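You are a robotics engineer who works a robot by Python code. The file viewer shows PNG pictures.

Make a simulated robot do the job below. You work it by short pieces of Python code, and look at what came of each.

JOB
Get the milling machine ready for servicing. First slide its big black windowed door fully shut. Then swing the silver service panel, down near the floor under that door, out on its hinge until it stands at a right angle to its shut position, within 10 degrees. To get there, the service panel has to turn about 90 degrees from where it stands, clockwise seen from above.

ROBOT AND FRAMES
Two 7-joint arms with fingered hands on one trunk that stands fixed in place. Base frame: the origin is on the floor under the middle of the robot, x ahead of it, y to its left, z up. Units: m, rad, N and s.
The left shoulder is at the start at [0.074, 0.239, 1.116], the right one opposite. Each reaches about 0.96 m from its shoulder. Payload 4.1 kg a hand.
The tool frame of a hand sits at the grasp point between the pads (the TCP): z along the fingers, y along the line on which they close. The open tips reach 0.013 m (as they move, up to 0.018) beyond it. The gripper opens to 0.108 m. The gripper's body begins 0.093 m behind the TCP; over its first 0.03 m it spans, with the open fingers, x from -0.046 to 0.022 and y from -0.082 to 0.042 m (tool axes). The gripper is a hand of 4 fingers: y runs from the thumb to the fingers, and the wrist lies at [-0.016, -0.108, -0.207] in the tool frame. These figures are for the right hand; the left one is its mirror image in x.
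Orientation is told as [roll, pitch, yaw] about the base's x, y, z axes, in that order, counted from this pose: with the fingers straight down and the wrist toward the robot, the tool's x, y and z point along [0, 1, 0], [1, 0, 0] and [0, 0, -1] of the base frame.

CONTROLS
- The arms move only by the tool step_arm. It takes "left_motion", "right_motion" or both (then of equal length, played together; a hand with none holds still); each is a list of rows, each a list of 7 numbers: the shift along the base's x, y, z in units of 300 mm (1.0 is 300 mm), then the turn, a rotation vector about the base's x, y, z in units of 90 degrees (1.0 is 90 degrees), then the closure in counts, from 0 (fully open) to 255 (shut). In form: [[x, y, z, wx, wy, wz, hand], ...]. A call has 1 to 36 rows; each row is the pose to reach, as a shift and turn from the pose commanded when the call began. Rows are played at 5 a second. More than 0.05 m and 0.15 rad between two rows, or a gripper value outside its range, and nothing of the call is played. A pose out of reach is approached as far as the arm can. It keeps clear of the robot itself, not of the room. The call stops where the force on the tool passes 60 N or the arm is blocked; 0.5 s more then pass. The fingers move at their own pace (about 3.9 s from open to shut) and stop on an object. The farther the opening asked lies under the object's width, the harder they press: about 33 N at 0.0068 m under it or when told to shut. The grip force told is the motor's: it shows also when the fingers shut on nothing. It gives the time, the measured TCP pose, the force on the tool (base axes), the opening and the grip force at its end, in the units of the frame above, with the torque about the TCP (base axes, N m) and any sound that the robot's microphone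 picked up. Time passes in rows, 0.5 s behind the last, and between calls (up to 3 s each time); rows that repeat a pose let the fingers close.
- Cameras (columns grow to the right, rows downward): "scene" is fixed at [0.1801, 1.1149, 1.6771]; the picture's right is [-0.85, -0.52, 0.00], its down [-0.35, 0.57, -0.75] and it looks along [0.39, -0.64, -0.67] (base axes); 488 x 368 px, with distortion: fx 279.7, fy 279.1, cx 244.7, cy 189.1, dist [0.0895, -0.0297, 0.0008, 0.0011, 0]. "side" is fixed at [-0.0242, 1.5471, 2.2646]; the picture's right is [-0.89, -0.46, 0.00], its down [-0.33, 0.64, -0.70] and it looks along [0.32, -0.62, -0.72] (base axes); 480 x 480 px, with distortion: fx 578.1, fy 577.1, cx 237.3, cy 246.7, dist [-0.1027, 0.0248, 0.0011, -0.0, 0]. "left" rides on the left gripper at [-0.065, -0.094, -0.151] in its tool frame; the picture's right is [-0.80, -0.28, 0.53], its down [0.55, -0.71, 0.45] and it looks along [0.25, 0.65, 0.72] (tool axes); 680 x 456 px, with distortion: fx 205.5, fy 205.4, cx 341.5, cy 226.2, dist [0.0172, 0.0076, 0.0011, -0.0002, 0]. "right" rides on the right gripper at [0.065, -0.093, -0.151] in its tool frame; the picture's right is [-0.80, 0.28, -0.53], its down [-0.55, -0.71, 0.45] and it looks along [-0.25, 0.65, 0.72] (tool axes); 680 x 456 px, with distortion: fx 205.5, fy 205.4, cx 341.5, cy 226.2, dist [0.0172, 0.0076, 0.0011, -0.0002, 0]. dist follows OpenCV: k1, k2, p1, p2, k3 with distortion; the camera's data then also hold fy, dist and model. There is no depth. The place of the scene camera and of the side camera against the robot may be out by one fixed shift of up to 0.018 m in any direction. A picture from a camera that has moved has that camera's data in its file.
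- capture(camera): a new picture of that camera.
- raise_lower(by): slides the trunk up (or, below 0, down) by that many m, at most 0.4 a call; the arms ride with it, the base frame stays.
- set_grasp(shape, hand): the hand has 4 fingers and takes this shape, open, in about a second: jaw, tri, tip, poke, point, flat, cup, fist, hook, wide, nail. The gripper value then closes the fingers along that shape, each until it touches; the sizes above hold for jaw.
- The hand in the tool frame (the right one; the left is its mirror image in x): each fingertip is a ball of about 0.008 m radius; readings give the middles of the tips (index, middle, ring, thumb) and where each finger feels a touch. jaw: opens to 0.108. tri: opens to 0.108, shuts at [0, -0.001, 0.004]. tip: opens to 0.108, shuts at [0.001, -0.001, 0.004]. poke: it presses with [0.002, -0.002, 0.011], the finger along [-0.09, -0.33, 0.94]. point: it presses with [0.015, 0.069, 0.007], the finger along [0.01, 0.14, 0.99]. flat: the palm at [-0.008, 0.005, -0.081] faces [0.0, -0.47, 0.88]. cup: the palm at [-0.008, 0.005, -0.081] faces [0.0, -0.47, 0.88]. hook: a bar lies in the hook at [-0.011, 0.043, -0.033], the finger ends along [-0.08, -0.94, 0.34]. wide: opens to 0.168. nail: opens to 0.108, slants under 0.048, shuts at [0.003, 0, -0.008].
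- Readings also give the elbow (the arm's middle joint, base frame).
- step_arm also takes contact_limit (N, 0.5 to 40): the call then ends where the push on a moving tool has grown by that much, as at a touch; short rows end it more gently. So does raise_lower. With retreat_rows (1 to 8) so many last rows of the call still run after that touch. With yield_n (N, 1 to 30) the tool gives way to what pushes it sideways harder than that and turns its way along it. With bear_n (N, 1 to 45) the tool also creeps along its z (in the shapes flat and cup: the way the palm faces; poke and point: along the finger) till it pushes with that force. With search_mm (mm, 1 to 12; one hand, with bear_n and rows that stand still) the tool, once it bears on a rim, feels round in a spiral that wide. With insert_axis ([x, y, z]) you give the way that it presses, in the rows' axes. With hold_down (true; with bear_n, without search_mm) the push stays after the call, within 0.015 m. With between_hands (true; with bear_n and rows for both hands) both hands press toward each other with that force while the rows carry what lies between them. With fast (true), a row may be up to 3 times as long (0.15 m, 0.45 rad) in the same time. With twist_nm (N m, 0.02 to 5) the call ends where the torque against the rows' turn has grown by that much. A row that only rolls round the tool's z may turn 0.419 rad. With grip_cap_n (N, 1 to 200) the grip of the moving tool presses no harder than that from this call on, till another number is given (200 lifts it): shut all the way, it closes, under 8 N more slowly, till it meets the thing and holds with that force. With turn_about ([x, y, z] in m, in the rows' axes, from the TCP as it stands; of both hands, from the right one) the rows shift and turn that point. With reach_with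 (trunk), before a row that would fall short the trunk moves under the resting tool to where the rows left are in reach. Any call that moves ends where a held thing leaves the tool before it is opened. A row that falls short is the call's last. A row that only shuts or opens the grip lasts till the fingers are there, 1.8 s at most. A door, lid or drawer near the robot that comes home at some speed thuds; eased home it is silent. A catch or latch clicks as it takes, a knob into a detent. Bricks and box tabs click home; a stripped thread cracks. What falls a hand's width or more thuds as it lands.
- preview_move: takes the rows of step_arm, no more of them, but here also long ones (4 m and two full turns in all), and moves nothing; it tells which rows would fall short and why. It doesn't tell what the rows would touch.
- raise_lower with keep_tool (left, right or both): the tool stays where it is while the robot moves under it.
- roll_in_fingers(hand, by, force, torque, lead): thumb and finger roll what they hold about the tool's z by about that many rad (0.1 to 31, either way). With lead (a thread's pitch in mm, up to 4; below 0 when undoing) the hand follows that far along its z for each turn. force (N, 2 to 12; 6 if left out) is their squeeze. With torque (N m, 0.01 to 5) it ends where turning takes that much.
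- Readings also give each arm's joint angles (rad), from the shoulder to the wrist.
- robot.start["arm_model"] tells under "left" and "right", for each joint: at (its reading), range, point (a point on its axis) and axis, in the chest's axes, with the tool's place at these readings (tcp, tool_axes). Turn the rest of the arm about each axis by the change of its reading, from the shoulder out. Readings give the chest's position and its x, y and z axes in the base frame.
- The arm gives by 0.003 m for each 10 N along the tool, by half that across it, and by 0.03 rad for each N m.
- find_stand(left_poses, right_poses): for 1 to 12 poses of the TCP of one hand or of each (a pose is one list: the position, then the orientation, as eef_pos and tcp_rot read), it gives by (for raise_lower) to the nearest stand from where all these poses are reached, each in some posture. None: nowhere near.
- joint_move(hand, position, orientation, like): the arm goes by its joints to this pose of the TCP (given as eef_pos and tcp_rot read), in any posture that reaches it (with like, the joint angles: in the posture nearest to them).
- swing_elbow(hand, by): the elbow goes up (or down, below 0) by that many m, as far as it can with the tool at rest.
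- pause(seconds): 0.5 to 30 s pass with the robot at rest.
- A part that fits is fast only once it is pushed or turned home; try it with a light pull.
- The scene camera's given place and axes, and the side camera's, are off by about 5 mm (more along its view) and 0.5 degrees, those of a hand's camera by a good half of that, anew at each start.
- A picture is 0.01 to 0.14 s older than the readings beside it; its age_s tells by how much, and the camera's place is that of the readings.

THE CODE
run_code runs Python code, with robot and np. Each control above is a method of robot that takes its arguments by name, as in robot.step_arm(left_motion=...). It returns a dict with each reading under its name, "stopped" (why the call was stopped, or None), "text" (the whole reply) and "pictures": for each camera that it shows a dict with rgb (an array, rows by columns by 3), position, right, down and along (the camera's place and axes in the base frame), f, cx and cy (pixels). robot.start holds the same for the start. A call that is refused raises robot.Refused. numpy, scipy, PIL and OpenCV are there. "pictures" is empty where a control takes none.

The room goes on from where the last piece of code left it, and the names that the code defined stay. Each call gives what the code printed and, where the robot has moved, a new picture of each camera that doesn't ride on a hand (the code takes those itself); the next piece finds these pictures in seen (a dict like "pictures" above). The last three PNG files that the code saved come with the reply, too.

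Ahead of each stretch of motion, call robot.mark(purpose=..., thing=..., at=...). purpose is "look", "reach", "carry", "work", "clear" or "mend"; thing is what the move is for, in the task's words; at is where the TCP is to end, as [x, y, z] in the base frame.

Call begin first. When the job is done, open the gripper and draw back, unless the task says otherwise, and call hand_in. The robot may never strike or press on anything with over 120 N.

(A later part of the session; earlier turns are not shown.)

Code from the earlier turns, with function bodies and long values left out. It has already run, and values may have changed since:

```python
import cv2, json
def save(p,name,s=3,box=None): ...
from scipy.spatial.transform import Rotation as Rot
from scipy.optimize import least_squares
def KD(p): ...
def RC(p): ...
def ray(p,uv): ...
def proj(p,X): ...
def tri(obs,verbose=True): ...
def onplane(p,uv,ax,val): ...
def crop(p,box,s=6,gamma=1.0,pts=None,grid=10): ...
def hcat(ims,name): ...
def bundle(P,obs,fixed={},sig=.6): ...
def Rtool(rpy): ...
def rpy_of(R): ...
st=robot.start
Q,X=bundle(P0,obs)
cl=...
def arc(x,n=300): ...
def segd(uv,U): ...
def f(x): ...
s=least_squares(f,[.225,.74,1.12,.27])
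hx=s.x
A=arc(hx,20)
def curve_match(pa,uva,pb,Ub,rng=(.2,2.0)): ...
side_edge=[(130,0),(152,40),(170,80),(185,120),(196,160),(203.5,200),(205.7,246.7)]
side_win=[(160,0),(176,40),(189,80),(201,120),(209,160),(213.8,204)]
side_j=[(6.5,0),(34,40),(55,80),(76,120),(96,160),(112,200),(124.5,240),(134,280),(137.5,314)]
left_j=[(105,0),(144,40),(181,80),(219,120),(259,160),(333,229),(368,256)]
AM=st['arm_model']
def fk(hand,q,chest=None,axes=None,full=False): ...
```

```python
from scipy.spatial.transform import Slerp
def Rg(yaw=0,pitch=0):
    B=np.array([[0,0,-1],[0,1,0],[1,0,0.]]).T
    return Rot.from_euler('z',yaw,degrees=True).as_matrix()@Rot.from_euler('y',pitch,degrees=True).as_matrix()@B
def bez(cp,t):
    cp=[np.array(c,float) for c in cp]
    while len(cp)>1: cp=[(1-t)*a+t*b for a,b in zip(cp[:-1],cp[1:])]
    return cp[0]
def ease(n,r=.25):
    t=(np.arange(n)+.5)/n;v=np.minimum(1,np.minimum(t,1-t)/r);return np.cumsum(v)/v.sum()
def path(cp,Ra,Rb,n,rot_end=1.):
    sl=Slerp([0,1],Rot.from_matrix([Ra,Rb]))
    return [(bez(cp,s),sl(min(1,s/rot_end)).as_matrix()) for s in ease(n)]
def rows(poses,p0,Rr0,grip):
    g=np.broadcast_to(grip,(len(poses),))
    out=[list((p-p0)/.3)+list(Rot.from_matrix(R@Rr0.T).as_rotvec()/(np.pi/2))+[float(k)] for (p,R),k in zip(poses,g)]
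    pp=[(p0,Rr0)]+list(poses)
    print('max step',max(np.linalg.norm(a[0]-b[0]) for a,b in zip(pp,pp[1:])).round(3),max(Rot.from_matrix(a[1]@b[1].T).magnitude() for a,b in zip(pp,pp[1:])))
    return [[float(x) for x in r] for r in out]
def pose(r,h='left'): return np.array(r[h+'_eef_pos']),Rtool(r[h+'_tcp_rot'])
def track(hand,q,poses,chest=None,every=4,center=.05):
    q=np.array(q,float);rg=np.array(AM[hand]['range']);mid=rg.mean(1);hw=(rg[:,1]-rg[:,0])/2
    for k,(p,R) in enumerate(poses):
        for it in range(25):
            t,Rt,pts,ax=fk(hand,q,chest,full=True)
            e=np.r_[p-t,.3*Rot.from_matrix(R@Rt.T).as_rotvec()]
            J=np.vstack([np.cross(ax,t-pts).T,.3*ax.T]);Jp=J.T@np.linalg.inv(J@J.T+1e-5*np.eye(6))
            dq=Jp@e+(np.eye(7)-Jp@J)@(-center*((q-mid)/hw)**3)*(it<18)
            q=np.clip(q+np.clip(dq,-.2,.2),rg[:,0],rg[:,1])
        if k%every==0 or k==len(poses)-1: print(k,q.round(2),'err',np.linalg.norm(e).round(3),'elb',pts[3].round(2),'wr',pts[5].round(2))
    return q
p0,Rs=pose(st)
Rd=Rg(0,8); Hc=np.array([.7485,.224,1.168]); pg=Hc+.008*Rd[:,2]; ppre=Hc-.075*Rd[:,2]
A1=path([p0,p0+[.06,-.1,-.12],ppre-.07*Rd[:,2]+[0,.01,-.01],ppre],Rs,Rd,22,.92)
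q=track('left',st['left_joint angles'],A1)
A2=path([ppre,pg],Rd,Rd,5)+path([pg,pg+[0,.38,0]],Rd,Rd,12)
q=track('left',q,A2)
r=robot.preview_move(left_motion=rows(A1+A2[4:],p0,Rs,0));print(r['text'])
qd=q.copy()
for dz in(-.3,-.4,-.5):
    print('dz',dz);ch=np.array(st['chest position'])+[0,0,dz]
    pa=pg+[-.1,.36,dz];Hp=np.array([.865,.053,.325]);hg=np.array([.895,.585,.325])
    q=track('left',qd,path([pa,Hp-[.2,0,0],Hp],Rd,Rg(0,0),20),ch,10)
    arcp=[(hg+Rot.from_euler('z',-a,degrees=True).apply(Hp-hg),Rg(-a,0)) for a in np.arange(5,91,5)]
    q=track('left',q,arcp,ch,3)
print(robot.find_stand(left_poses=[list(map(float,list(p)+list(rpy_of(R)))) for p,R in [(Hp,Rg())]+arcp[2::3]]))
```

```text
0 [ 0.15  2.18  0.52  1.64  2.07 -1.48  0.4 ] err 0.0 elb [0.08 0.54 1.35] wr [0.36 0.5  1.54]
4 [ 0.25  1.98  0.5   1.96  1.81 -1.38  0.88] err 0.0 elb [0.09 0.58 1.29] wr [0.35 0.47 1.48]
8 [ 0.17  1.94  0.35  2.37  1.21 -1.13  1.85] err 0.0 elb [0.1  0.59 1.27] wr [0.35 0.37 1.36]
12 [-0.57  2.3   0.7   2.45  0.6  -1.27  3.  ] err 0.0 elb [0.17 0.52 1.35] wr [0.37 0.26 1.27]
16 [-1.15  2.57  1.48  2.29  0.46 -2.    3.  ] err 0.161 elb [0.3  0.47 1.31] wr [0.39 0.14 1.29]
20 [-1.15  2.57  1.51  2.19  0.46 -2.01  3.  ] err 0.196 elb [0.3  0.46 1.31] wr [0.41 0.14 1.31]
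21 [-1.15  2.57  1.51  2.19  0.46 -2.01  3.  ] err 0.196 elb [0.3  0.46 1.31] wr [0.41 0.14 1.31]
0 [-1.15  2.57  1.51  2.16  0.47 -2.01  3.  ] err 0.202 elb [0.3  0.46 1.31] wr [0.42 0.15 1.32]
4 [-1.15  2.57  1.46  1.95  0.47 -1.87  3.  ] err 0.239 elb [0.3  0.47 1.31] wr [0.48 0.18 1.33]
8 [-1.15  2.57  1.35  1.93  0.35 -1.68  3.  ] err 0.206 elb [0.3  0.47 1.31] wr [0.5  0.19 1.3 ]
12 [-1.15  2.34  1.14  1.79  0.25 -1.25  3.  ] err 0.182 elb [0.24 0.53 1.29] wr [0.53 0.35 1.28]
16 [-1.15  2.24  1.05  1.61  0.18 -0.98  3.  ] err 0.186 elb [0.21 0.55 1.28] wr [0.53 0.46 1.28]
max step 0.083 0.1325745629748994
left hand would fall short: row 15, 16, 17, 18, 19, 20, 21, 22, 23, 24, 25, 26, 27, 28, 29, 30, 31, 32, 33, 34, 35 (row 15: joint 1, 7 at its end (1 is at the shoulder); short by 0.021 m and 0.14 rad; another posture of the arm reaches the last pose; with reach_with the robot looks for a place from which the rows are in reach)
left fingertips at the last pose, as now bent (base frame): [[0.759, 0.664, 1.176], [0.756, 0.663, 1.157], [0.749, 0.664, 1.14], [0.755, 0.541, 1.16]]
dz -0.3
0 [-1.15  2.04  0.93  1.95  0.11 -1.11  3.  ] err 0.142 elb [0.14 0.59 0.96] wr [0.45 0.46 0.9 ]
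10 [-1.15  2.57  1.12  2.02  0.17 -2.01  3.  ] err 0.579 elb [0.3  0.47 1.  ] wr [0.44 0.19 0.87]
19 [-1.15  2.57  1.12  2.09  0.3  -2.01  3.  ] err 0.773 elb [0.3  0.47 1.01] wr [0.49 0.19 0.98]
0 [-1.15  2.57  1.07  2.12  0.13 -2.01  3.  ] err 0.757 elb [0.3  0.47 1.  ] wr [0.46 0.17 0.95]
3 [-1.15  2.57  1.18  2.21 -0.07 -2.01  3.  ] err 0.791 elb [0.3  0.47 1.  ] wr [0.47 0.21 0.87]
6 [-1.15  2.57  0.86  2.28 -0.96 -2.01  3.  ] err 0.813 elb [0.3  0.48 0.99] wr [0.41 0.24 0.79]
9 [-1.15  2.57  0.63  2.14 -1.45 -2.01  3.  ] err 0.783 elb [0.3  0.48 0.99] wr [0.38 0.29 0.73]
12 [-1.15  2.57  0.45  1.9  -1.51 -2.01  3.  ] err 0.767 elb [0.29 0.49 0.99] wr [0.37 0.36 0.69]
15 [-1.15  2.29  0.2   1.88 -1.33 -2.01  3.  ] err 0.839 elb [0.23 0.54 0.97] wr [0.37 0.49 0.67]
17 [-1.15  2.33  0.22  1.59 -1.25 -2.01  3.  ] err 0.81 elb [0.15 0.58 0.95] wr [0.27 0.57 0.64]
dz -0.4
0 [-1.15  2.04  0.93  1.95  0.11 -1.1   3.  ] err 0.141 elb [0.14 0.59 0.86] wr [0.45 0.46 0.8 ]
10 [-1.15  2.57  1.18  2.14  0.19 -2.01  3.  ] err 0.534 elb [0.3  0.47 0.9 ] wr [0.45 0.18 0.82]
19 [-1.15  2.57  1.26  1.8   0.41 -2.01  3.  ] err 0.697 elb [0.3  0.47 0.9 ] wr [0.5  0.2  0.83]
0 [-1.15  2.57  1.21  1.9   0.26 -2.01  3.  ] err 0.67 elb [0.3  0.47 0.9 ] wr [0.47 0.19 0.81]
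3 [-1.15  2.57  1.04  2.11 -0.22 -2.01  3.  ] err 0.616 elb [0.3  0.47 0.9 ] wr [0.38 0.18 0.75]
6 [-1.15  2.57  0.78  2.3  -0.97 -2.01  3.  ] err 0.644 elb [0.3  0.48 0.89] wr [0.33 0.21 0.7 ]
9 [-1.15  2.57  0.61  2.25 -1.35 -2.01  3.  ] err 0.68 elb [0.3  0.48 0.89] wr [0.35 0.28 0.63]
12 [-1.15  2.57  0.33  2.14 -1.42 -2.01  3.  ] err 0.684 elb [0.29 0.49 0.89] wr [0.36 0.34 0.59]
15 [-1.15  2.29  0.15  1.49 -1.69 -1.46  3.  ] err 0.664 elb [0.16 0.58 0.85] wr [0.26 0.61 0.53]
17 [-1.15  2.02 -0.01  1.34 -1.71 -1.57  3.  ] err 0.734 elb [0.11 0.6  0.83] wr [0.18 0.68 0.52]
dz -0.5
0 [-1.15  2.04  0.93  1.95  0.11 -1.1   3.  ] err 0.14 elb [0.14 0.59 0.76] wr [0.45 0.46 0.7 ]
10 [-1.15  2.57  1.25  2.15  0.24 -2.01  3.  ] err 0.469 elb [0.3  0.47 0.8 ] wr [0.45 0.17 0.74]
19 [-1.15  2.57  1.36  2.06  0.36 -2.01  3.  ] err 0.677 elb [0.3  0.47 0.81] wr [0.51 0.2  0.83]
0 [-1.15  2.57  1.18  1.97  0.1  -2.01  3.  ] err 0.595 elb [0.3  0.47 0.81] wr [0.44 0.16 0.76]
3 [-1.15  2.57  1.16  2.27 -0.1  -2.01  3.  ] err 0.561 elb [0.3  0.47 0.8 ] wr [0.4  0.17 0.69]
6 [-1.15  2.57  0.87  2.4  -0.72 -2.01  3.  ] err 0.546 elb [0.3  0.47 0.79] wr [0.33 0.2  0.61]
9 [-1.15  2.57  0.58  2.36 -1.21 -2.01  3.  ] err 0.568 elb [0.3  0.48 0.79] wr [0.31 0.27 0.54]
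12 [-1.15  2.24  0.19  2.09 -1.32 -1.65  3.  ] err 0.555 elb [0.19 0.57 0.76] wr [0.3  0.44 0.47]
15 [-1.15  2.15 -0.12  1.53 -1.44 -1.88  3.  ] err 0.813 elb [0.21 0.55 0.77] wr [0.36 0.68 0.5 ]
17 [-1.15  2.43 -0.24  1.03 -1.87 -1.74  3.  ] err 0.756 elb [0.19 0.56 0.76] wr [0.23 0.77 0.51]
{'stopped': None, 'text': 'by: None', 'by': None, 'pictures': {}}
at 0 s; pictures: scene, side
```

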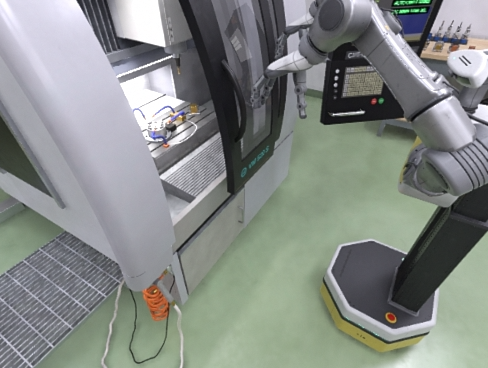

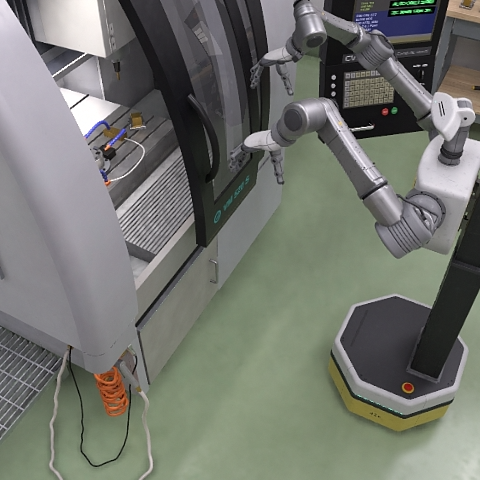

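```python
def rodr(a,t):
    K=np.array([[0,-a[2],a[1]],[a[2],0,-a[0]],[-a[1],a[0],0]]);return np.eye(3)+np.sin(t)*K+(1-np.cos(t))*K@K
MM={h:dict(p=np.array(AM[h]['point']),a=np.array(AM[h]['axis'])/np.linalg.norm(AM[h]['axis'],axis=1)[:,None],at=np.array(AM[h]['at']),tcp=np.array(AM[h]['tcp']),R=np.array(AM[h]['tool_axes']).T,rg=np.array(AM[h]['range'])) for h in AM}
C0=np.array(st['chest axes']).T;c0=np.array(st['chest position'])
def fk(hand,q,chest=None,axes=None,full=False):
    m=MM[hand];Rr=C0.copy();t=(c0 if chest is None else np.array(chest)).copy();pts=[];axs=[]
    for i in range(7):
        p=m['p'][i];a=m['a'][i];pts.append(Rr@p+t);axs.append(Rr@a)
        Ri=rodr(a,q[i]-m['at'][i]);t=t+Rr@(p-Ri@p);Rr=Rr@Ri
    if full: return Rr@m['tcp']+t,Rr@m['R'],np.array(pts),np.array(axs)
    return Rr@m['tcp']+t,Rr@m['R']
def ik(hand,p,R,q,chest=None,its=50,center=.1):
    rg=MM[hand]['rg'];mid=rg.mean(1);hw=(rg[:,1]-rg[:,0])/2;q=np.array(q,float)
    for it in range(its):
        t,Rt,pts,ax=fk(hand,q,chest,full=True)
        e=np.r_[p-t,.3*cv2.Rodrigues(R@Rt.T)[0].ravel()]
        J=np.vstack([np.cross(ax,t-pts).T,.3*ax.T]);Jp=J.T@np.linalg.inv(J@J.T+1e-5*np.eye(6))
        dq=Jp@e+(np.eye(7)-Jp@J)@(-center*((q-mid)/hw)**5)*(it<its-6)
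        dq*=min(1,.4/max(1e-9,np.abs(dq).max()))
        q=np.clip(q+dq,rg[:,0],rg[:,1])
    return q,np.linalg.norm(e),pts,np.minimum(q-rg[:,0],rg[:,1]-q).min()
rng=np.random.default_rng(0)
def fam(hand,p,R,dz=0,n=30):
    rg=MM[hand]['rg'];out=[]
    for k in range(n):
        q,e,pts,m=ik(hand,np.array(p),R,rng.uniform(rg[:,0],rg[:,1]),c0+[0,0,dz],60,.3)
        if e<1e-3 and all(np.abs(q-o[0]).max()>.6 for o in out): out.append((q,pts,m))
    for q,pts,m in sorted(out,key=lambda o:-o[2]): print('   ',q.round(2),'elb',pts[3].round(2),'wr',pts[5].round(2),'m',round(m,2))
FL=np.diag([-1,-1,1.])
for nm,p,R,dz in [('door nat',pg,Rd,0),('door nat end',pg+[0,.36,0],Rd,0),('door flip',pg,Rd@FL,0),('door flip end',pg+[0,.36,0],Rd@FL,0),
  ('pan nat',Hp,Rg(),-.5),('pan flip',Hp,Rg()@FL,-.5),('pan nat end',arcp[-1][0],Rg(-90),-.5),('pan nat end60',arcp[-1][0],Rg(-60),-.5),('pan flip end 45',arcp[-1][0],Rg(-45)@FL,-.5)]:
    print(nm);fam('left',p,R,dz)
print('flip track')
q=track('left',st['left_joint angles'],path([p0,ppre],Rs,Rd@FL,20)+path([pg,pg+[0,.38,0]],Rd@FL,Rd@FL,12))
```

```text
door nat
    [ 2.16  0.82 -2.04  1.74 -2.36  1.58  0.39] elb [0.38 0.34 1.37] wr [0.55 0.12 1.18] m 0.43
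    [ 0.9  -0.04 -0.08  1.7  -0.93 -1.44  2.05] elb [0.39 0.17 0.89] wr [0.55 0.12 1.18] m 0.36
    [ 0.87 -0.07  0.17  2.02  2.31  1.43 -1.48] elb [0.38 0.17 0.89] wr [0.55 0.12 1.18] m 0.33
    [ 2.06  0.9  -2.16  2.01  0.63 -1.69 -2.5 ] elb [0.39 0.37 1.34] wr [0.55 0.12 1.18] m 0.32
door nat end
    [ 0.76  0.52  0.3   1.64 -0.26 -1.15  1.86] elb [0.36 0.4  0.91] wr [0.55 0.48 1.18] m 0.86
    [ 1.15  0.1   0.93  1.62 -0.46 -0.97  1.14] elb [0.44 0.23 0.98] wr [0.55 0.48 1.18] m 0.5
    [ 1.66  0.03  1.61  1.62 -0.48 -0.77  0.44] elb [0.47 0.15 1.15] wr [0.55 0.48 1.18] m 0.43
    [ 1.51  1.57 -1.41  1.63 -2.74  1.02 -0.15] elb [0.23 0.57 1.24] wr [0.55 0.48 1.18] m 0.12
    [-0.92  2.46  0.69  1.46 -2.6   0.83  0.26] elb [0.25 0.5  1.33] wr [0.55 0.48 1.18] m 0.11
door flip
    [ 1.    1.17 -0.59  1.65 -1.59  0.47  1.59] elb [0.32 0.54 1.09] wr [0.55 0.33 1.21] m 0.87
    [ 1.34  1.35 -1.21  1.68 -1.14  0.12  1.38] elb [0.3  0.55 1.19] wr [0.55 0.33 1.21] m 0.83
    [ 1.33  1.37 -1.3   1.88  0.03 -0.14  0.19] elb [0.3  0.55 1.18] wr [0.55 0.33 1.21] m 0.63
    [ 1.1   1.29 -0.94  1.98  0.62 -0.33 -0.48] elb [0.31 0.55 1.13] wr [0.55 0.33 1.21] m 0.53
    [ 2.04  1.34 -2.04  1.67 -1.87 -0.18  2.41] elb [0.29 0.51 1.32] wr [0.55 0.33 1.21] m 0.53
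    [ 2.23  1.28 -2.23  1.99  2.49  0.35 -1.86] elb [0.28 0.48 1.36] wr [0.55 0.33 1.21] m 0.33
    [ 2.35  0.1   2.47  1.71 -0.76 -1.58  2.86] elb [0.37 0.1  1.37] wr [0.55 0.33 1.21] m 0.1
    [ 2.21 -0.11  2.49  1.97  2.63  1.76 -0.41] elb [0.39 0.04 1.29] wr [0.55 0.33 1.21] m 0.07
    [ 1.93  1.38 -1.76  1.81 -2.83  0.07 -2.95] elb [0.29 0.52 1.3 ] wr [0.55 0.33 1.21] m 0.03
door flip end
    [ 1.2   1.55 -1.39  1.08  0.25  0.87 -0.01] elb [0.23 0.59 1.19] wr [0.55 0.69 1.21] m 1.01
    [ 0.89  1.43 -0.77  0.96 -0.22  0.93  0.24] elb [0.25 0.59 1.13] wr [0.55 0.69 1.21] m 0.93
    [ 0.82  1.09  0.11  0.8  -1.14  1.24  0.54] elb [0.3  0.55 1.05] wr [0.55 0.69 1.21] m 0.76
    [ 0.8   0.99  0.4   1.25  1.64 -1.34 -2.15] elb [0.31 0.53 1.03] wr [0.55 0.69 1.21] m 0.67
pan nat
    [ 1.12 -0.05 -1.64  0.39 -0.14 -1.37 -2.57] elb [0.4  0.13 0.43] wr [ 0.66 -0.06  0.31] m 0.35
    [ 0.92 -0.16 -0.31  0.76  1.82  1.22 -0.02] elb [0.38 0.12 0.4 ] wr [ 0.66 -0.06  0.31] m 0.24
    [ 1.38 -0.16 -2.18  0.26 -2.56  1.29  0.5 ] elb [0.41 0.07 0.5 ] wr [ 0.66 -0.06  0.31] m 0.22
    [ 1.02 -0.22 -0.25  0.16 -1.55 -1.17 -2.63] elb [0.39 0.09 0.43] wr [ 0.66 -0.06  0.31] m 0.12
pan flip
    [ 1.15  0.57 -1.54  0.91 -1.73 -0.49  1.69] elb [0.44 0.35 0.5 ] wr [0.66 0.16 0.34] m 0.88
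    [ 1.22  0.6  -1.6   1.32  2.14  0.58 -2.19] elb [0.44 0.35 0.53] wr [0.66 0.16 0.34] m 0.72
    [ 0.68  0.28 -0.65  1.21  0.43 -0.03 -1.37] elb [0.35 0.3  0.34] wr [0.66 0.16 0.34] m 0.68
    [ 0.68  0.21 -0.52  0.99 -0.58  0.19 -0.47] elb [0.34 0.27 0.34] wr [0.66 0.16 0.34] m 0.62
    [ 0.65  0.04 -0.1   0.9  -1.29  0.42 -0.14] elb [0.33 0.22 0.33] wr [0.66 0.16 0.34] m 0.45
    [ 1.57 -0.3   2.31  1.14  0.12 -1.29  2.61] elb [0.42 0.05 0.56] wr [0.66 0.16 0.34] m 0.11
    [ 0.87  0.5  -0.8   1.2   2.78  0.01  2.88] elb [0.39 0.36 0.42] wr [0.66 0.16 0.34] m 0.08
pan nat end
    [ 0.08  1.41 -1.2   0.94  0.55  1.71  2.18] elb [0.1  0.61 0.53] wr [0.25 0.82 0.31] m 0.29
    [-0.09  0.88  0.73  1.    2.26 -1.83  0.04] elb [0.07 0.55 0.39] wr [0.25 0.82 0.31] m 0.17
    [ 0.46  1.42 -1.59  0.66 -2.39 -1.87 -0.73] elb [0.17 0.61 0.55] wr [0.25 0.82 0.31] m 0.14
pan nat end60
    [-0.19  1.64 -1.13  1.57  1.12  1.37  1.75] elb [0.06 0.62 0.61] wr [0.17 0.74 0.31] m 0.64
    [-0.23  0.49  1.07  1.57  1.97 -1.42  0.32] elb [-0.    0.44  0.3 ] wr [0.17 0.74 0.31] m 0.59
    [ 0.07  1.64 -1.31  1.19 -2.04 -1.45 -1.03] elb [0.09 0.62 0.61] wr [0.17 0.74 0.31] m 0.56
    [-0.59  0.98  0.13  1.35 -0.    1.    2.48] elb [-0.08  0.55  0.44] wr [0.17 0.74 0.31] m 0.52
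    [-0.65  1.31 -0.25  1.48  0.62  1.06  2.05] elb [-0.05  0.6   0.54] wr [0.17 0.74 0.31] m 0.5
    [2.84 2.25 2.19 1.4  0.99 1.34 1.83] elb [0.05 0.6  0.6 ] wr [0.17 0.74 0.31] m 0.12
pan flip end 45
flip track
0 [ 0.15  2.18  0.53  1.64  2.07 -1.48  0.38] err 0.0 elb [0.08 0.54 1.35] wr [0.36 0.5  1.55]
4 [ 0.11  2.09  0.6   1.89  1.87 -1.29  0.35] err 0.0 elb [0.09 0.56 1.32] wr [0.36 0.45 1.5 ]
8 [ 0.02  2.06  0.53  2.19  1.47 -0.86  0.29] err 0.0 elb [0.1  0.57 1.31] wr [0.37 0.39 1.41]
12 [-0.33  2.15  0.48  2.23  0.53 -0.37  0.61] err 0.0 elb [0.13 0.56 1.32] wr [0.4  0.35 1.32]
16 [-1.15  2.23  1.18  1.88 -0.95 -0.09  1.52] err 0.0 elb [0.2  0.55 1.28] wr [0.45 0.34 1.24]
20 [-0.87  2.57  0.73  1.51 -1.79 -0.38  2.56] err 0.018 elb [0.27 0.46 1.35] wr [0.55 0.35 1.21]
24 [-0.78  2.57  0.38  1.34 -1.97 -0.72  2.83] err 0.004 elb [0.25 0.46 1.36] wr [0.55 0.48 1.21]
28 [-1.03  2.57  0.19  0.82 -1.95 -1.17  3.  ] err 0.023 elb [0.28 0.48 1.31] wr [0.55 0.66 1.21]
31 [-1.15  2.57  0.14  0.49 -1.83 -1.35  3.  ] err 0.112 elb [0.29 0.49 1.28] wr [0.53 0.72 1.26]
at 0 s; pictures: none, as the robot has not moved
```

```python
def ikfix(hand,p,R,q,j,val,chest=None):
    rg=MM[hand]['rg']
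    def f(q):
        t,Rt=fk(hand,q,chest);return np.r_[p-t,.3*cv2.Rodrigues(R@Rt.T)[0].ravel(),.3*(q[j]-val)]
    s=least_squares(f,np.clip(q,rg[:,0]+1e-3,rg[:,1]-1e-3),bounds=(rg[:,0],rg[:,1]));return s.x,np.linalg.norm(s.fun)
qs=np.array(st['left_joint angles'])
ppre=Hc-.10*Rd[:,2]
def jpath(qa,qb,chest=None,n=21):
    Pp=np.array([fk('left',qa+(qb-qa)*t,chest)[0] for t in np.linspace(0,1,n)])
    d=Pp[-1]-Pp[0];t=np.clip((Pp-Pp[0])@d/(d@d),0,1);dev=np.linalg.norm(Pp-Pp[0]-t[:,None]*d,axis=1).max()
    return Pp,dev
for nm,q in [('A',[0.9,-0.04,-0.08,1.7,-0.93,-1.44,2.05]),('B',[0.87,-0.07,0.17,2.02,2.31,1.43,-1.48])]:
    for v in (.2,-.1,-.4,-.7,-1,-1.3,-1.6):
        q,e=ikfix('left',ppre,Rd,np.array(q),2,v);Pp,dev=jpath(qs,q)
        print(nm,q.round(2),round(e,3),'elb',fk('left',q,full=True)[2][3].round(2),'dev',dev.round(2),'min',Pp.min(0).round(2),'max',Pp.max(0).round(2))
def PL(p,R): return [float(x) for x in list(p)+list(rpy_of(R))]
def hp(a): return hg+Rot.from_euler('z',-a,degrees=True).apply(Hp-hg)
for pit in (0,20):
  for a,y in [(0,0),(0,-15),(20,-20),(40,-40),(60,-55),(90,-90),(90,-75),(90,-60)]:
    print(pit,a,y,robot.find_stand(left_poses=[PL(hp(a),Rg(y,pit))])['by'])
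for uv in [(318,325),(330,385),(345,450),(350,405)]: print(onplane(Q['left'],uv,2,0))
```

```text
A [ 0.9  -0.4   0.16  2.01 -1.12 -1.32  1.61] 0.019 elb [0.34 0.05 0.9 ] dev 0.3 min [0.46 0.23 1.1 ] max [0.73 0.64 1.34]
A [ 0.83 -0.16 -0.1   2.03 -1.03 -1.56  1.79] 0.0 elb [0.36 0.13 0.87] dev 0.32 min [0.46 0.22 1.06] max [0.72 0.64 1.34]
A [ 0.88  0.23 -0.4   2.07 -0.77 -1.91  2.09] 0.0 elb [0.4  0.27 0.9 ] dev 0.31 min [0.46 0.22 1.07] max [0.71 0.64 1.34]
A [ 0.93  0.55 -0.66  2.11 -0.52 -2.01  2.45] 0.027 elb [0.4  0.37 0.95] dev 0.3 min [0.46 0.23 1.07] max [0.7  0.64 1.34]
A [ 1.13  0.94 -1.    2.23 -0.07 -2.01  2.94] 0.047 elb [0.39 0.47 1.07] dev 0.26 min [0.46 0.24 1.1 ] max [0.69 0.61 1.34]
A [ 1.29  1.03 -1.2   2.24  0.03 -2.01  3.  ] 0.066 elb [0.39 0.48 1.13] dev 0.25 min [0.46 0.24 1.1 ] max [0.69 0.61 1.34]
A [ 1.47  1.09 -1.41  2.25  0.12 -2.01  3.  ] 0.111 elb [0.38 0.48 1.18] dev 0.25 min [0.46 0.24 1.11] max [0.69 0.6  1.34]
B [ 0.81 -0.3   0.2   2.37  2.22  1.45 -1.79] 0.0 elb [0.34 0.1  0.87] dev 0.12 min [0.46 0.22 1.18] max [0.66 0.48 1.36]
B [ 0.85  0.23 -0.1   2.35  2.42  1.93 -1.42] 0.0 elb [0.39 0.28 0.9 ] dev 0.15 min [0.46 0.22 1.18] max [0.66 0.48 1.4 ]
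B [ 0.91  0.58 -0.34  2.29  2.67  2.01 -1.01] 0.038 elb [0.4  0.39 0.96] dev 0.16 min [0.46 0.22 1.17] max [0.69 0.48 1.39]
B [ 1.05  0.82 -0.62  2.24  2.86  2.01 -0.64] 0.068 elb [0.4  0.45 1.04] dev 0.16 min [0.46 0.23 1.16] max [0.71 0.48 1.39]
B [ 1.16  0.92 -0.88  2.22  2.86  2.01 -0.41] 0.101 elb [0.4  0.46 1.08] dev 0.15 min [0.46 0.22 1.15] max [0.72 0.48 1.36]
B [ 1.29  1.01 -1.16  2.24  2.86  2.01 -0.19] 0.132 elb [0.39 0.47 1.13] dev 0.15 min [0.46 0.23 1.13] max [0.72 0.48 1.34]
B [ 1.44  1.1  -1.46  2.29  2.86  2.01  0.03] 0.158 elb [0.38 0.48 1.18] dev 0.14 min [0.46 0.25 1.12] max [0.71 0.48 1.34]
0 0 0 -0.6
0 0 -15 -0.6
0 20 -20 -0.4
0 40 -40 -0.3
0 60 -55 -0.3
0 90 -90 -0.6
0 90 -75 -0.6
0 90 -60 -0.6
20 0 0 -0.6
20 0 -15 -0.6
20 20 -20 -0.4
20 40 -40 -0.2
20 60 -55 -0.3
20 90 -90 -0.6
20 90 -75 -0.6
20 90 -60 -0.5
[0.9626 1.4448 0.    ]
[0.5598 1.4439 0.    ]
[0.2516 1.4274 0.    ]
[0.4225 1.3256 0.    ]
at 0 s; pictures: scene, side
```

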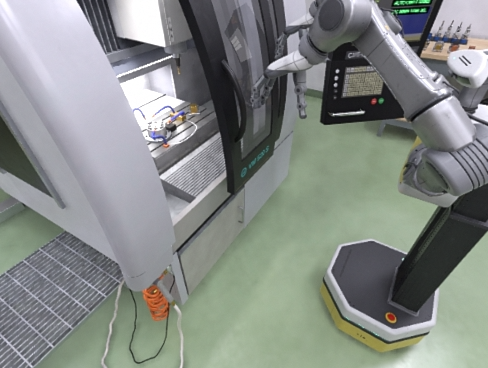

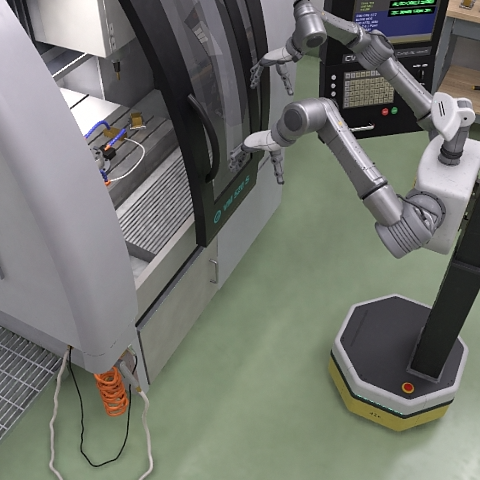

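```python
import time
t0=time.time()
for pit in (0,15,30):
  for a,y in [(20,-20),(30,-30),(40,-40),(50,-50),(60,-60),(60,-50),(75,-70),(90,-80)]:
    print(pit,a,y,robot.find_stand(left_poses=[PL(hp(0),Rg(0,pit)),PL(hp(a),Rg(y,pit))])['by'],end=' | ')
  print()
print(time.time()-t0)
```

```text
0 20 -20 None | 0 30 -30 None | 0 40 -40 -0.6 | 0 50 -50 -0.6 | 0 60 -60 -0.6 | 0 60 -50 -0.6 | 0 75 -70 -0.6 | 0 90 -80 -0.6 | 
15 20 -20 -0.6 | 15 30 -30 -0.6 | 15 40 -40 -0.6 | 15 50 -50 -0.6 | 15 60 -60 -0.6 | 15 60 -50 -0.6 | 15 75 -70 -0.6 | 15 90 -80 -0.6 | 
30 20 -20 -0.6 | 30 30 -30 -0.6 | 30 40 -40 None | 30 50 -50 -0.6 | 30 60 -60 -0.6 | 30 60 -50 -0.6 | 30 75 -70 -0.6 | 30 90 -80 -0.6 | 
1.351121425628662
at 0 s; pictures: scene, side
```

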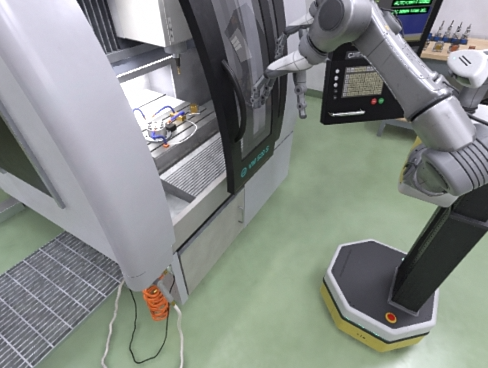

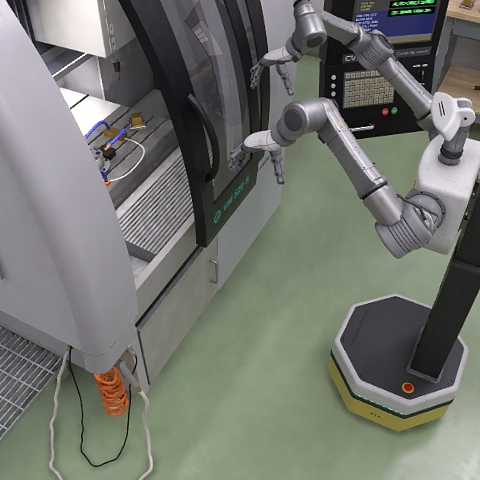

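```python
def run_arc(q,dz,pit,y0,y1,zc=.325,verbose=False,center=.3,yf=None):
    ch=c0+[0,0,dz];mm=9;log=[]
    for a in np.arange(0,91,5):
        y=y0+(y1-y0)*a/90 if yf is None else yf(a)
        p=hp(a);p[2]=zc
        qn,e,pts,m=ik('left',p,Rg(y,pit),q,ch,14 if a else 60,center)
        if e>2e-3: m=-e
        if a and np.abs(qn-q).max()>.8: m=min(m,0)
        q=qn;mm=min(mm,m);log.append((a,q,pts,m))
        if verbose: print(a,q.round(2),'elb',pts[3].round(2),'wr',pts[5].round(2),round(m,2))
    return mm,log
seeds={'B':[0.92,-0.16,-0.31,0.76,1.82,1.22,-0.02],'B2':[1.1,0.1,-1.2,0.9,2.6,1.3,0.2],'C':[1.5,0,-2,0.6,-2.56,1.29,0.5],'D':[1.12,-0.05,-1.64,0.6,-0.14,-1.37,-2.57],'A':[1.0,-.3,.5,.7,-1.9,-1.2,2.9]}
for dz in (-.45,-.53,-.6):
  for pit in (0,15,30):
    for y0,y1 in[(0,-75),(-15,-80)]:
      print(dz,pit,y0,y1,{k:round(float(run_arc(np.array(v),dz,pit,y0,y1)[0]),2) for k,v in seeds.items()})
```

```text
-0.45 0 0 -75 {'B': -1.62, 'B2': -1.6, 'C': -1.05, 'D': -1.46, 'A': -0.83}
-0.45 0 -15 -80 {'B': 0.24, 'B2': 0.24, 'C': -1.08, 'D': 0.26, 'A': -0.75}
-0.45 15 0 -75 {'B': 0.09, 'B2': 0.09, 'C': -0.95, 'D': 0.17, 'A': -0.11}
-0.45 15 -15 -80 {'B': 0.12, 'B2': 0.12, 'C': -0.95, 'D': 0.38, 'A': -0.03}
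-0.45 30 0 -75 {'B': -0.02, 'B2': -0.02, 'C': -0.71, 'D': 0.18, 'A': 0.04}
-0.45 30 -15 -80 {'B': -0.05, 'B2': -0.05, 'C': -0.83, 'D': 0.23, 'A': 0.17}
-0.53 0 0 -75 {'B': 0.01, 'B2': 0.01, 'C': -0.9, 'D': 0.1, 'A': -0.14}
-0.53 0 -15 -80 {'B': 0.04, 'B2': 0.04, 'C': -0.93, 'D': 0.35, 'A': -0.09}
-0.53 15 0 -75 {'B': -0.05, 'B2': -0.05, 'C': -0.85, 'D': 0.1, 'A': -0.01}
-0.53 15 -15 -80 {'B': -0.03, 'B2': -0.03, 'C': -1.01, 'D': 0.22, 'A': 0.1}
-0.53 30 0 -75 {'B': -0.15, 'B2': -0.15, 'C': -0.86, 'D': 0.02, 'A': -0.03}
-0.53 30 -15 -80 {'B': -0.15, 'B2': -0.15, 'C': -0.89, 'D': 0.09, 'A': -0.02}
-0.6 0 0 -75 {'B': -0.08, 'B2': -0.08, 'C': -0.91, 'D': 0.0, 'A': -0.06}
-0.6 0 -15 -80 {'B': -0.06, 'B2': -0.06, 'C': -0.93, 'D': 0.2, 'A': -0.02}
-0.6 15 0 -75 {'B': -0.13, 'B2': -0.13, 'C': -0.88, 'D': -0.0, 'A': -0.06}
-0.6 15 -15 -80 {'B': -0.11, 'B2': -0.11, 'C': -0.89, 'D': 0.06, 'A': -0.04}
-0.6 30 0 -75 {'B': -0.89, 'B2': -0.89, 'C': -0.27, 'D': -0.07, 'A': -0.15}
-0.6 30 -15 -80 {'B': -0.94, 'B2': -0.94, 'C': -0.8, 'D': -0.03, 'A': -0.12}
at 0 s; pictures: none, as the robot has not moved
```

```python
for k,dz,pit,y0,y1 in [('B',-.45,5,-12,-80),('D',-.48,10,-10,-80)]:
    print(k);run_arc(np.array(seeds[k]),dz,pit,y0,y1,verbose=True)
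for v in (-1.4,-1.7,-2.0,-2.3):
    q,e=ikfix('left',ppre,Rd,np.array([2.06,0.9,-2.16,2.01,0.63,-1.69,-2.5]),2,v);Pp,dev=jpath(qs,q)
    print('D',q.round(2),round(e,3),'elb',fk('left',q,full=True)[2][3].round(2),'dev',dev.round(2),'min',Pp.min(0).round(2),'max',Pp.max(0).round(2))
for yaw in (-15,-25):
  Rdd=Rg(yaw,8);pp_=Hc-.10*Rdd[:,2]
  for nm,q0_,vs in [('B',[0.87,-0.07,0.17,2.02,2.31,1.43,-1.48],(.1,-.1,-.4)),('D',[2.06,0.9,-2.16,2.01,0.63,-1.69,-2.5],(-1,-1.4,-1.7,-2.))]:
    for v in vs:
      q,e=ikfix('left',pp_,Rdd,np.array(q0_),2,v);Pp,dev=jpath(qs,q)
      print(yaw,nm,q.round(2),round(e,3),'elb',fk('left',q,full=True)[2][3].round(2),'dev',dev.round(2),'min',Pp.min(0).round(2),'max',Pp.max(0).round(2))
```

```text
B
0 [ 0.77 -0.09 -0.33  0.93  1.92  0.97 -0.17] elb [0.35 0.16 0.4 ] wr [ 0.64 -0.01  0.33] 0.32
5 [ 0.57 -0.03 -0.37  1.26  2.01  0.94 -0.35] elb [0.3  0.19 0.36] wr [0.59 0.01 0.33] 0.37
10 [ 0.42  0.03 -0.41  1.5   2.1   0.91 -0.46] elb [0.26 0.22 0.33] wr [0.54 0.03 0.33] 0.43
15 [ 0.3   0.11 -0.44  1.69  2.19  0.89 -0.54] elb [0.22 0.26 0.31] wr [0.49 0.06 0.33] 0.51
20 [ 0.21  0.21 -0.47  1.85  2.28  0.87 -0.57] elb [0.18 0.3  0.3 ] wr [0.45 0.09 0.33] 0.58
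25 [ 0.13  0.35 -0.52  1.98  2.35  0.86 -0.55] elb [0.15 0.35 0.31] wr [0.41 0.13 0.33] 0.51
30 [ 0.08  0.51 -0.57  2.1   2.39  0.87 -0.47] elb [0.13 0.41 0.33] wr [0.37 0.17 0.33] 0.42
35 [ 0.04  0.69 -0.62  2.19  2.39  0.86 -0.34] elb [0.11 0.47 0.36] wr [0.34 0.21 0.33] 0.32
40 [-0.    0.86 -0.67  2.26  2.34  0.84 -0.18] elb [0.09 0.52 0.4 ] wr [0.3  0.26 0.33] 0.25
45 [-0.07  1.02 -0.69  2.31  2.24  0.79  0.  ] elb [0.07 0.55 0.45] wr [0.28 0.3  0.33] 0.21
50 [-0.16  1.15 -0.68  2.32  2.08  0.72  0.22] elb [0.05 0.58 0.49] wr [0.25 0.35 0.33] 0.19
55 [-0.27  1.25 -0.65  2.3   1.85  0.67  0.48] elb [0.03 0.6  0.53] wr [0.23 0.41 0.33] 0.22
60 [-0.35  1.34 -0.65  2.24  1.56  0.68  0.8 ] elb [0.01 0.61 0.56] wr [0.22 0.46 0.33] 0.28
65 [-0.38  1.44 -0.72  2.13  1.31  0.78  1.09] elb [0.02 0.61 0.6 ] wr [0.21 0.52 0.33] 0.38
70 [-0.34  1.51 -0.83  2.    1.12  0.92  1.32] elb [0.03 0.62 0.62] wr [0.2  0.57 0.33] 0.52
75 [-0.29  1.55 -0.93  1.83  0.98  1.05  1.51] elb [0.04 0.62 0.63] wr [0.2  0.63 0.33] 0.69
80 [-0.22  1.54 -1.01  1.62  0.85  1.18  1.69] elb [0.05 0.62 0.63] wr [0.2  0.69 0.33] 0.82
85 [-0.14  1.49 -1.07  1.37  0.73  1.33  1.87] elb [0.06 0.62 0.61] wr [0.21 0.74 0.33] 0.68
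90 [-0.04  1.4  -1.12  1.05  0.63  1.51  2.04] elb [0.08 0.61 0.57] wr [0.22 0.8  0.33] 0.5
D
0 [ 1.25  0.2  -1.93  0.89  0.16 -1.38 -2.55] elb [0.45 0.21 0.51] wr [ 0.64 -0.02  0.35] 0.45
5 [ 1.27  0.33 -1.96  1.21  0.09 -1.51 -2.5 ] elb [0.45 0.25 0.52] wr [0.59 0.   0.35] 0.5
10 [ 1.27  0.43 -1.99  1.44  0.01 -1.6  -2.46] elb [0.45 0.29 0.54] wr [0.54 0.03 0.34] 0.41
15 [ 1.24  0.52 -2.01  1.62 -0.1  -1.66 -2.45] elb [0.45 0.33 0.54] wr [0.5  0.05 0.34] 0.34
20 [ 1.19  0.62 -2.01  1.77 -0.23 -1.7  -2.48] elb [0.43 0.37 0.53] wr [0.45 0.09 0.34] 0.31
25 [ 1.11  0.72 -1.98  1.89 -0.4  -1.7  -2.53] elb [0.41 0.41 0.52] wr [0.41 0.12 0.35] 0.31
30 [ 1.    0.83 -1.95  1.98 -0.57 -1.65 -2.59] elb [0.37 0.45 0.51] wr [0.37 0.16 0.35] 0.36
35 [ 0.89  0.96 -1.91  2.06 -0.73 -1.57 -2.62] elb [0.33 0.5  0.5 ] wr [0.34 0.21 0.35] 0.38
40 [ 0.78  1.09 -1.85  2.1  -0.89 -1.45 -2.62] elb [0.28 0.54 0.51] wr [0.3  0.25 0.35] 0.39
45 [ 0.66  1.23 -1.78  2.12 -1.05 -1.3  -2.56] elb [0.23 0.57 0.53] wr [0.28 0.3  0.35] 0.39
50 [ 0.53  1.37 -1.68  2.1  -1.22 -1.16 -2.43] elb [0.18 0.6  0.56] wr [0.25 0.35 0.34] 0.41
55 [ 0.41  1.49 -1.57  2.05 -1.41 -1.05 -2.24] elb [0.15 0.61 0.59] wr [0.23 0.4  0.34] 0.46
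60 [ 0.31  1.59 -1.48  1.98 -1.62 -0.99 -2.01] elb [0.12 0.62 0.62] wr [0.22 0.46 0.34] 0.53
65 [ 0.25  1.66 -1.42  1.88 -1.81 -1.   -1.77] elb [0.11 0.62 0.64] wr [0.2  0.51 0.34] 0.63
70 [ 0.21  1.7  -1.38  1.76 -1.98 -1.05 -1.56] elb [0.1  0.62 0.66] wr [0.2  0.57 0.34] 0.76
75 [ 0.21  1.72 -1.37  1.61 -2.13 -1.14 -1.37] elb [0.1  0.62 0.66] wr [0.2  0.63 0.34] 0.73
80 [ 0.22  1.7  -1.37  1.43 -2.25 -1.25 -1.21] elb [0.1  0.62 0.66] wr [0.2  0.69 0.34] 0.61
85 [ 0.28  1.65 -1.41  1.21 -2.35 -1.39 -1.06] elb [0.11 0.62 0.64] wr [0.21 0.74 0.34] 0.51
90 [ 0.36  1.56 -1.49  0.93 -2.4  -1.56 -0.92] elb [0.13 0.62 0.61] wr [0.22 0.8  0.34] 0.44
D [ 1.52  1.12 -1.42  2.31  0.31 -2.01 -2.94] 0.037 elb [0.38 0.48 1.2 ] dev 0.25 min [0.46 0.24 1.15] max [0.68 0.65 1.34]
D [ 1.79  1.11 -1.72  2.34  0.5  -2.01 -2.71] 0.02 elb [0.37 0.46 1.27] dev 0.25 min [0.45 0.23 1.13] max [0.67 0.63 1.34]
D [ 2.03  1.04 -2.    2.37  0.65 -1.98 -2.48] 0.0 elb [0.37 0.42 1.33] dev 0.25 min [0.45 0.22 1.11] max [0.66 0.61 1.34]
D [ 2.28  0.95 -2.3   2.38  0.76 -1.8  -2.3 ] 0.0 elb [0.34 0.37 1.4 ] dev 0.24 min [0.46 0.22 1.09] max [0.67 0.59 1.34]
-15 B [ 0.78  0.33  0.11  2.38  2.86  1.79 -1.43] 0.009 elb [0.38 0.33 0.89] dev 0.15 min [0.46 0.25 1.18] max [0.66 0.48 1.42]
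-15 B [ 0.81  0.5  -0.07  2.36  2.86  1.87 -1.21] 0.028 elb [0.38 0.38 0.92] dev 0.15 min [0.46 0.24 1.18] max [0.67 0.48 1.41]
-15 B [ 0.9   0.69 -0.34  2.35  2.86  1.97 -0.91] 0.057 elb [0.39 0.43 0.97] dev 0.15 min [0.46 0.22 1.17] max [0.68 0.48 1.39]
-15 D [ 1.21  1.24 -1.11  2.43  0.19 -1.8  -3.  ] 0.06 elb [0.33 0.54 1.14] dev 0.23 min [0.46 0.26 1.17] max [0.66 0.65 1.34]
-15 D [ 1.44  1.27 -1.4   2.4   0.2  -1.78 -3.  ] 0.0 elb [0.33 0.53 1.2 ] dev 0.24 min [0.46 0.25 1.17] max [0.67 0.65 1.34]
-15 D [ 1.68  1.31 -1.7   2.41  0.25 -1.72 -2.84] 0.0 elb [0.32 0.52 1.25] dev 0.24 min [0.46 0.25 1.17] max [0.67 0.65 1.34]
-15 D [ 1.93  1.3  -2.    2.42  0.28 -1.66 -2.69] 0.0 elb [0.31 0.5  1.3 ] dev 0.24 min [0.46 0.25 1.16] max [0.67 0.65 1.34]
-25 B [ 0.75  0.25  0.15  2.37  2.86  1.69 -1.51] 0.058 elb [0.37 0.3  0.87] dev 0.14 min [0.46 0.24 1.18] max [0.67 0.48 1.4 ]
-25 B [ 0.75  0.44 -0.03  2.36  2.86  1.73 -1.25] 0.074 elb [0.37 0.36 0.89] dev 0.14 min [0.46 0.23 1.17] max [0.67 0.48 1.38]
-25 B [ 0.79  0.72 -0.32  2.36  2.86  1.76 -0.85] 0.098 elb [0.36 0.45 0.95] dev 0.13 min [0.46 0.22 1.15] max [0.68 0.48 1.36]
-25 D [ 1.04  1.43 -1.07  2.39  0.02 -1.35 -3.  ] 0.05 elb [0.26 0.58 1.15] dev 0.23 min [0.46 0.28 1.18] max [0.66 0.66 1.34]
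-25 D [ 1.39  1.44 -1.4   2.39  0.13 -1.43 -3.  ] 0.003 elb [0.28 0.56 1.2 ] dev 0.23 min [0.46 0.27 1.18] max [0.67 0.66 1.34]
-25 D [ 1.63  1.46 -1.7   2.39  0.12 -1.39 -2.89] 0.0 elb [0.27 0.55 1.24] dev 0.23 min [0.46 0.27 1.18] max [0.68 0.67 1.34]
-25 D [ 1.88  1.46 -2.    2.38  0.11 -1.35 -2.77] 0.0 elb [0.27 0.54 1.28] dev 0.24 min [0.46 0.27 1.18] max [0.68 0.67 1.34]
at 0 s; pictures: none, as the robot has not moved
```

```python
def Hbow(pit): a=np.radians(pit);return np.array([hx[1]+hx[3]*(1-np.cos(a)),hx[0],hx[2]+hx[3]*np.sin(a)])
for pit,yaw in [(8,0),(20,0),(20,15),(20,-15)]:
    Rf=Rg(yaw,pit)@FL;H=Hbow(pit);pp_=H-.09*Rf[:,2]
    A=path([p0,pp_],Rs,Rf,22)+[(H,Rf)]+[(H+[0,.04*k,0],Rf) for k in range(1,11)]
    print(pit,yaw,robot.preview_move(left_motion=rows(A,p0,Rs,0))['text'])
for pit,yaw in [(8,0),(8,10),(15,10)]:
  Rf=Rg(yaw,pit)@FL;H=Hbow(pit);pp_=H-.10*Rf[:,2]
  for q0_ in ([1.33,1.37,-1.3,1.88,0.03,-0.14,0.19],[1.1,1.29,-0.94,1.98,0.62,-0.33,-0.48],[.8,1,-.3,2.1,1.6,-.8,-1.5]):
    q,e=ikfix('left',pp_,Rf,np.array(q0_),2,q0_[2]);Pp,dev=jpath(qs,q)
    print('flip',pit,yaw,q.round(2),round(e,3),'elb',fk('left',q,full=True)[2][3].round(2),'dev',dev.round(2),'min',Pp.min(0).round(2),'max',Pp.max(0).round(2))
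    mm=9
    for p in [H]+[H+[0,.04*k,0] for k in range(1,11)]:
        q,e,pts,m=ik('left',p,Rf,q,None,14,.2);mm=min(mm,m if e<2e-3 else -e)
    print('    end',q.round(2),round(mm,2))
for pit,yaw in [(0,0),(8,0),(20,0),(0,-12),(8,-12),(20,-12)]:
    Rf=Rg(yaw,pit);H=Hbow(pit);pp_=H-.07*Rf[:,2]
    q,e,pts,m=ik('left',pp_,Rf,[2.06,0.9,-2.16,2.01,0.63,-1.69,-2.5],None,60,.2);Pp,dev=jpath(qs,q)
    print('D',pit,yaw,q.round(2),round(e,3),round(m,2),'dev',dev.round(2));mm=9
    for p in [H]+[H+[0,.04*k,0] for k in range(1,11)]:
        q,e,pts,m=ik('left',p,Rf,q,None,14,.2);mm=min(mm,m if e<2e-3 else -e)
    print('    end',q.round(2),round(mm,2))
```

```text
max step 0.09 0.12195865421431029
8 0 left hand would fall short: row 31, 32, 33 (row 31: joint 2, 7 at its end (1 is at the shoulder); short by 0.011 m and 0.0 rad; another posture of the arm reaches the last pose; with reach_with the robot looks for a place from which the rows are in reach)
left fingertips at the last pose, as now bent (base frame): [[0.748, 0.561, 1.154], [0.751, 0.561, 1.173], [0.749, 0.56, 1.191], [0.749, 0.683, 1.17]]
max step 0.09 0.11530723078325035
20 0 left hand would fall short: row 33 (row 33: joint 1, 2 at its end (1 is at the shoulder); short by 0.04 m and 0.0 rad; another posture of the arm reaches the last pose; with reach_with the robot looks for a place from which the rows are in reach)
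left fingertips at the last pose, as now bent (base frame): [[0.759, 0.561, 1.206], [0.765, 0.561, 1.224], [0.768, 0.56, 1.242], [0.763, 0.683, 1.221]]
max step 0.09 0.10447166648712433
20 15 every row is in reach
left fingertips at the last pose, as now bent (base frame): [[0.775, 0.563, 1.206], [0.781, 0.565, 1.224], [0.784, 0.565, 1.242], [0.747, 0.682, 1.221]]
max step 0.09 0.12687627087948272
20 -15 left hand would fall short: row 24, 25, 26, 27, 28, 29, 30, 31, 32, 33 (row 24: joint 1, 5 at its end (1 is at the shoulder); short by 0.02 m and 0.017 rad; no clear posture reaches the last pose from here; it does with the tool turned by [0.175, -0.052, 0.489] rad about the base axes; with reach_with the robot looks for a place from which the rows are in reach)
left fingertips at the last pose, as now bent (base frame): [[0.743, 0.563, 1.206], [0.749, 0.562, 1.224], [0.751, 0.56, 1.242], [0.779, 0.68, 1.221]]
flip 8 0 [ 1.31  1.59 -1.3   2.21 -0.09 -0.25  0.36] 0.0 elb [0.22 0.59 1.21] dev 0.2 min [0.46 0.22 1.18] max [0.68 0.61 1.34]
    end [ 1.01  1.46 -1.05  0.85  0.01  1.04  0.12] 0.62
flip 8 0 [ 1.04  1.52 -0.94  2.28  0.3  -0.36 -0.08] 0.0 elb [0.23 0.59 1.17] dev 0.18 min [0.46 0.22 1.18] max [0.68 0.58 1.34]
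    end [ 1.18  1.52 -1.39  0.91  0.25  1.01  0.  ] 0.53
flip 8 0 [ 0.7   1.14 -0.3   2.34  0.82 -0.78 -0.77] 0.0 elb [0.28 0.56 1.03] dev 0.17 min [0.46 0.22 1.15] max [0.66 0.54 1.34]
    end [ 0.81  1.11  0.32  1.09  1.79 -1.32 -2.27] 0.47
flip 8 10 [ 1.36  1.49 -1.3   2.33  0.09 -0.65  0.21] 0.0 elb [0.26 0.57 1.21] dev 0.2 min [0.46 0.21 1.18] max [0.68 0.6  1.34]
    end [ 0.93  1.57 -1.03  1.13  0.09  0.69  0.1 ] 0.51
flip 8 10 [ 1.09  1.39 -0.94  2.35  0.27 -0.74 -0.05] 0.0 elb [0.28 0.57 1.15] dev 0.19 min [0.46 0.21 1.18] max [0.67 0.58 1.34]
    end [ 1.14  1.62 -1.35  1.19  0.31  0.67 -0.05] 0.47
flip 8 10 [ 0.76  0.86 -0.3   2.38  0.56 -1.16 -0.72] 0.0 elb [0.33 0.49 0.97] dev 0.2 min [0.46 0.21 1.12] max [0.67 0.56 1.34]
    end [ 0.65  1.18  0.21  1.33  1.77 -1.   -2.07] 0.44
flip 15 10 [ 1.55  1.5  -1.3   2.29  0.54 -0.64  0.01] 0.0 elb [0.26 0.56 1.24] dev 0.17 min [0.46 0.21 1.22] max [0.68 0.57 1.34]
    end [ 1.46  1.59 -1.66  1.04  0.18  0.78  0.22] 0.34
flip 15 10 [ 1.28  1.41 -0.94  2.3   0.66 -0.77 -0.18] 0.0 elb [0.28 0.56 1.19] dev 0.16 min [0.46 0.21 1.21] max [0.67 0.56 1.34]
    end [ 0.86  1.38 -0.17  1.2   2.   -0.96 -2.02] 0.5
flip 15 10 [ 0.95  0.95 -0.3   2.3   0.79 -1.25 -0.64] 0.0 elb [0.36 0.5  1.04] dev 0.18 min [0.46 0.21 1.17] max [0.67 0.55 1.34]
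    end [ 0.83  1.22  0.1   1.22  1.73 -1.13 -1.95] 0.5
D 0 0 [ 2.04  0.87 -2.29  2.27  0.55 -1.94 -2.16] 0.0 0.06 dev 0.28
    end [ 1.39  1.59 -1.8   1.65 -0.14 -0.98 -2.53] 0.21
D 8 0 [ 2.17  0.96 -2.21  2.28  0.69 -1.81 -2.38] 0.0 0.19 dev 0.26
    end [ 1.62  1.62 -1.93  1.68  0.1  -0.92 -2.8 ] 0.2
D 20 0 [ 2.32  1.02 -2.11  2.15  0.96 -1.64 -2.74] 0.0 0.26 dev 0.23
    end [ 2.23  1.5  -2.53  1.62  0.53 -0.79 -3.  ] -0.02
D 0 -12 [ 1.76  1.13 -2.04  2.29  0.1  -1.81 -2.49] 0.0 0.19 dev 0.29
    end [ 1.29  1.65 -1.71  1.55 -0.4  -0.67 -2.35] 0.34
D 8 -12 [ 2.    1.18 -2.09  2.33  0.36 -1.67 -2.6 ] 0.0 0.19 dev 0.26
    end [ 1.57  1.68 -1.91  1.6  -0.09 -0.59 -2.69] 0.23
D 20 -12 [ 2.25  1.2  -2.09  2.22  0.74 -1.47 -2.89] 0.0 0.12 dev 0.22
    end [ 2.28  1.56 -2.57  1.56  0.41 -0.48 -3.  ] -0.04
at 0 s; pictures: scene, side
```

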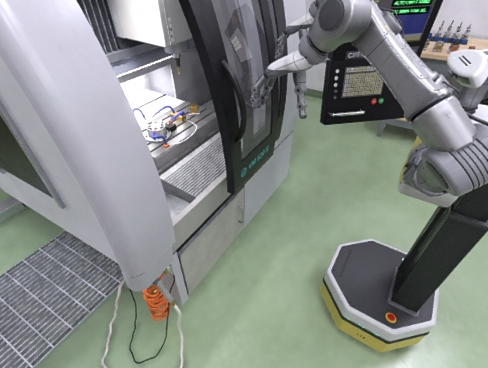

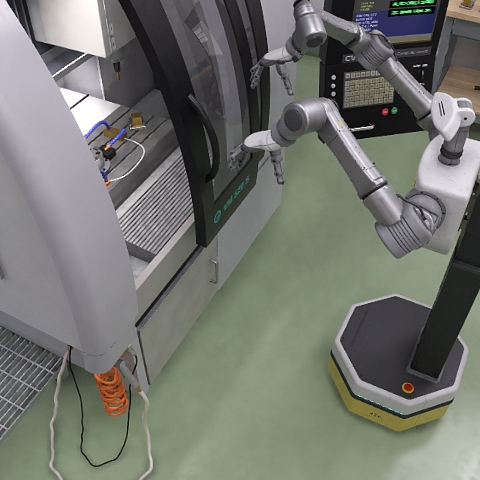

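```python
Rd=Rg(-4,5);Hc=Hbow(7)+[0,0,.005];pg=Hc+.008*Rd[:,2];print(Hc,pg)
sl=Slerp([0,1],Rot.from_matrix([Rs,Rd]))
res=[]
for pm in ([.58,.36,1.22],[.60,.30,1.19],[.62,.33,1.19]):
  for s in (.5,.65,.8,1.):
    for q3 in (-1.1,-1.5,-1.9,-2.2):
        Rm=sl(s).as_matrix()
        q,e=ikfix('left',np.array(pm),Rm,np.array([1.8,1.2,q3,2.2,.8,-1.3,-2.]),2,q3)
        if e>1e-3: continue
        Pp,dev=jpath(qs,q);ln=np.linalg.norm(np.diff(Pp,axis=0),axis=1).sum()+np.linalg.norm(pg-pm)
        rg=MM['left']['rg'];m=np.minimum(q-rg[:,0],rg[:,1]-q).min()
        print(pm,s,q.round(2),'m',m.round(2),'dev',dev.round(2),'len',ln.round(2),Pp.min(0).round(2),Pp.max(0).round(2))
```

```text
[0.7476 0.2238 1.1632] [0.7556 0.2233 1.1625]
[0.62, 0.33, 1.19] 1.0 [ 1.48  1.42 -1.5   2.47  0.2  -1.88 -2.89] m 0.05 dev 0.23 len 0.81 [0.45 0.33 1.19] [0.63 0.66 1.34]
[0.62, 0.33, 1.19] 1.0 [ 1.81  1.44 -1.9   2.48  0.25 -1.82 -2.72] m 0.03 dev 0.24 len 0.81 [0.45 0.33 1.18] [0.63 0.66 1.34]
[0.62, 0.33, 1.19] 1.0 [ 2.06  1.41 -2.2   2.48  0.29 -1.77 -2.59] m 0.03 dev 0.24 len 0.82 [0.45 0.33 1.16] [0.63 0.65 1.34]
at 0 s; pictures: none, as the robot has not moved
```

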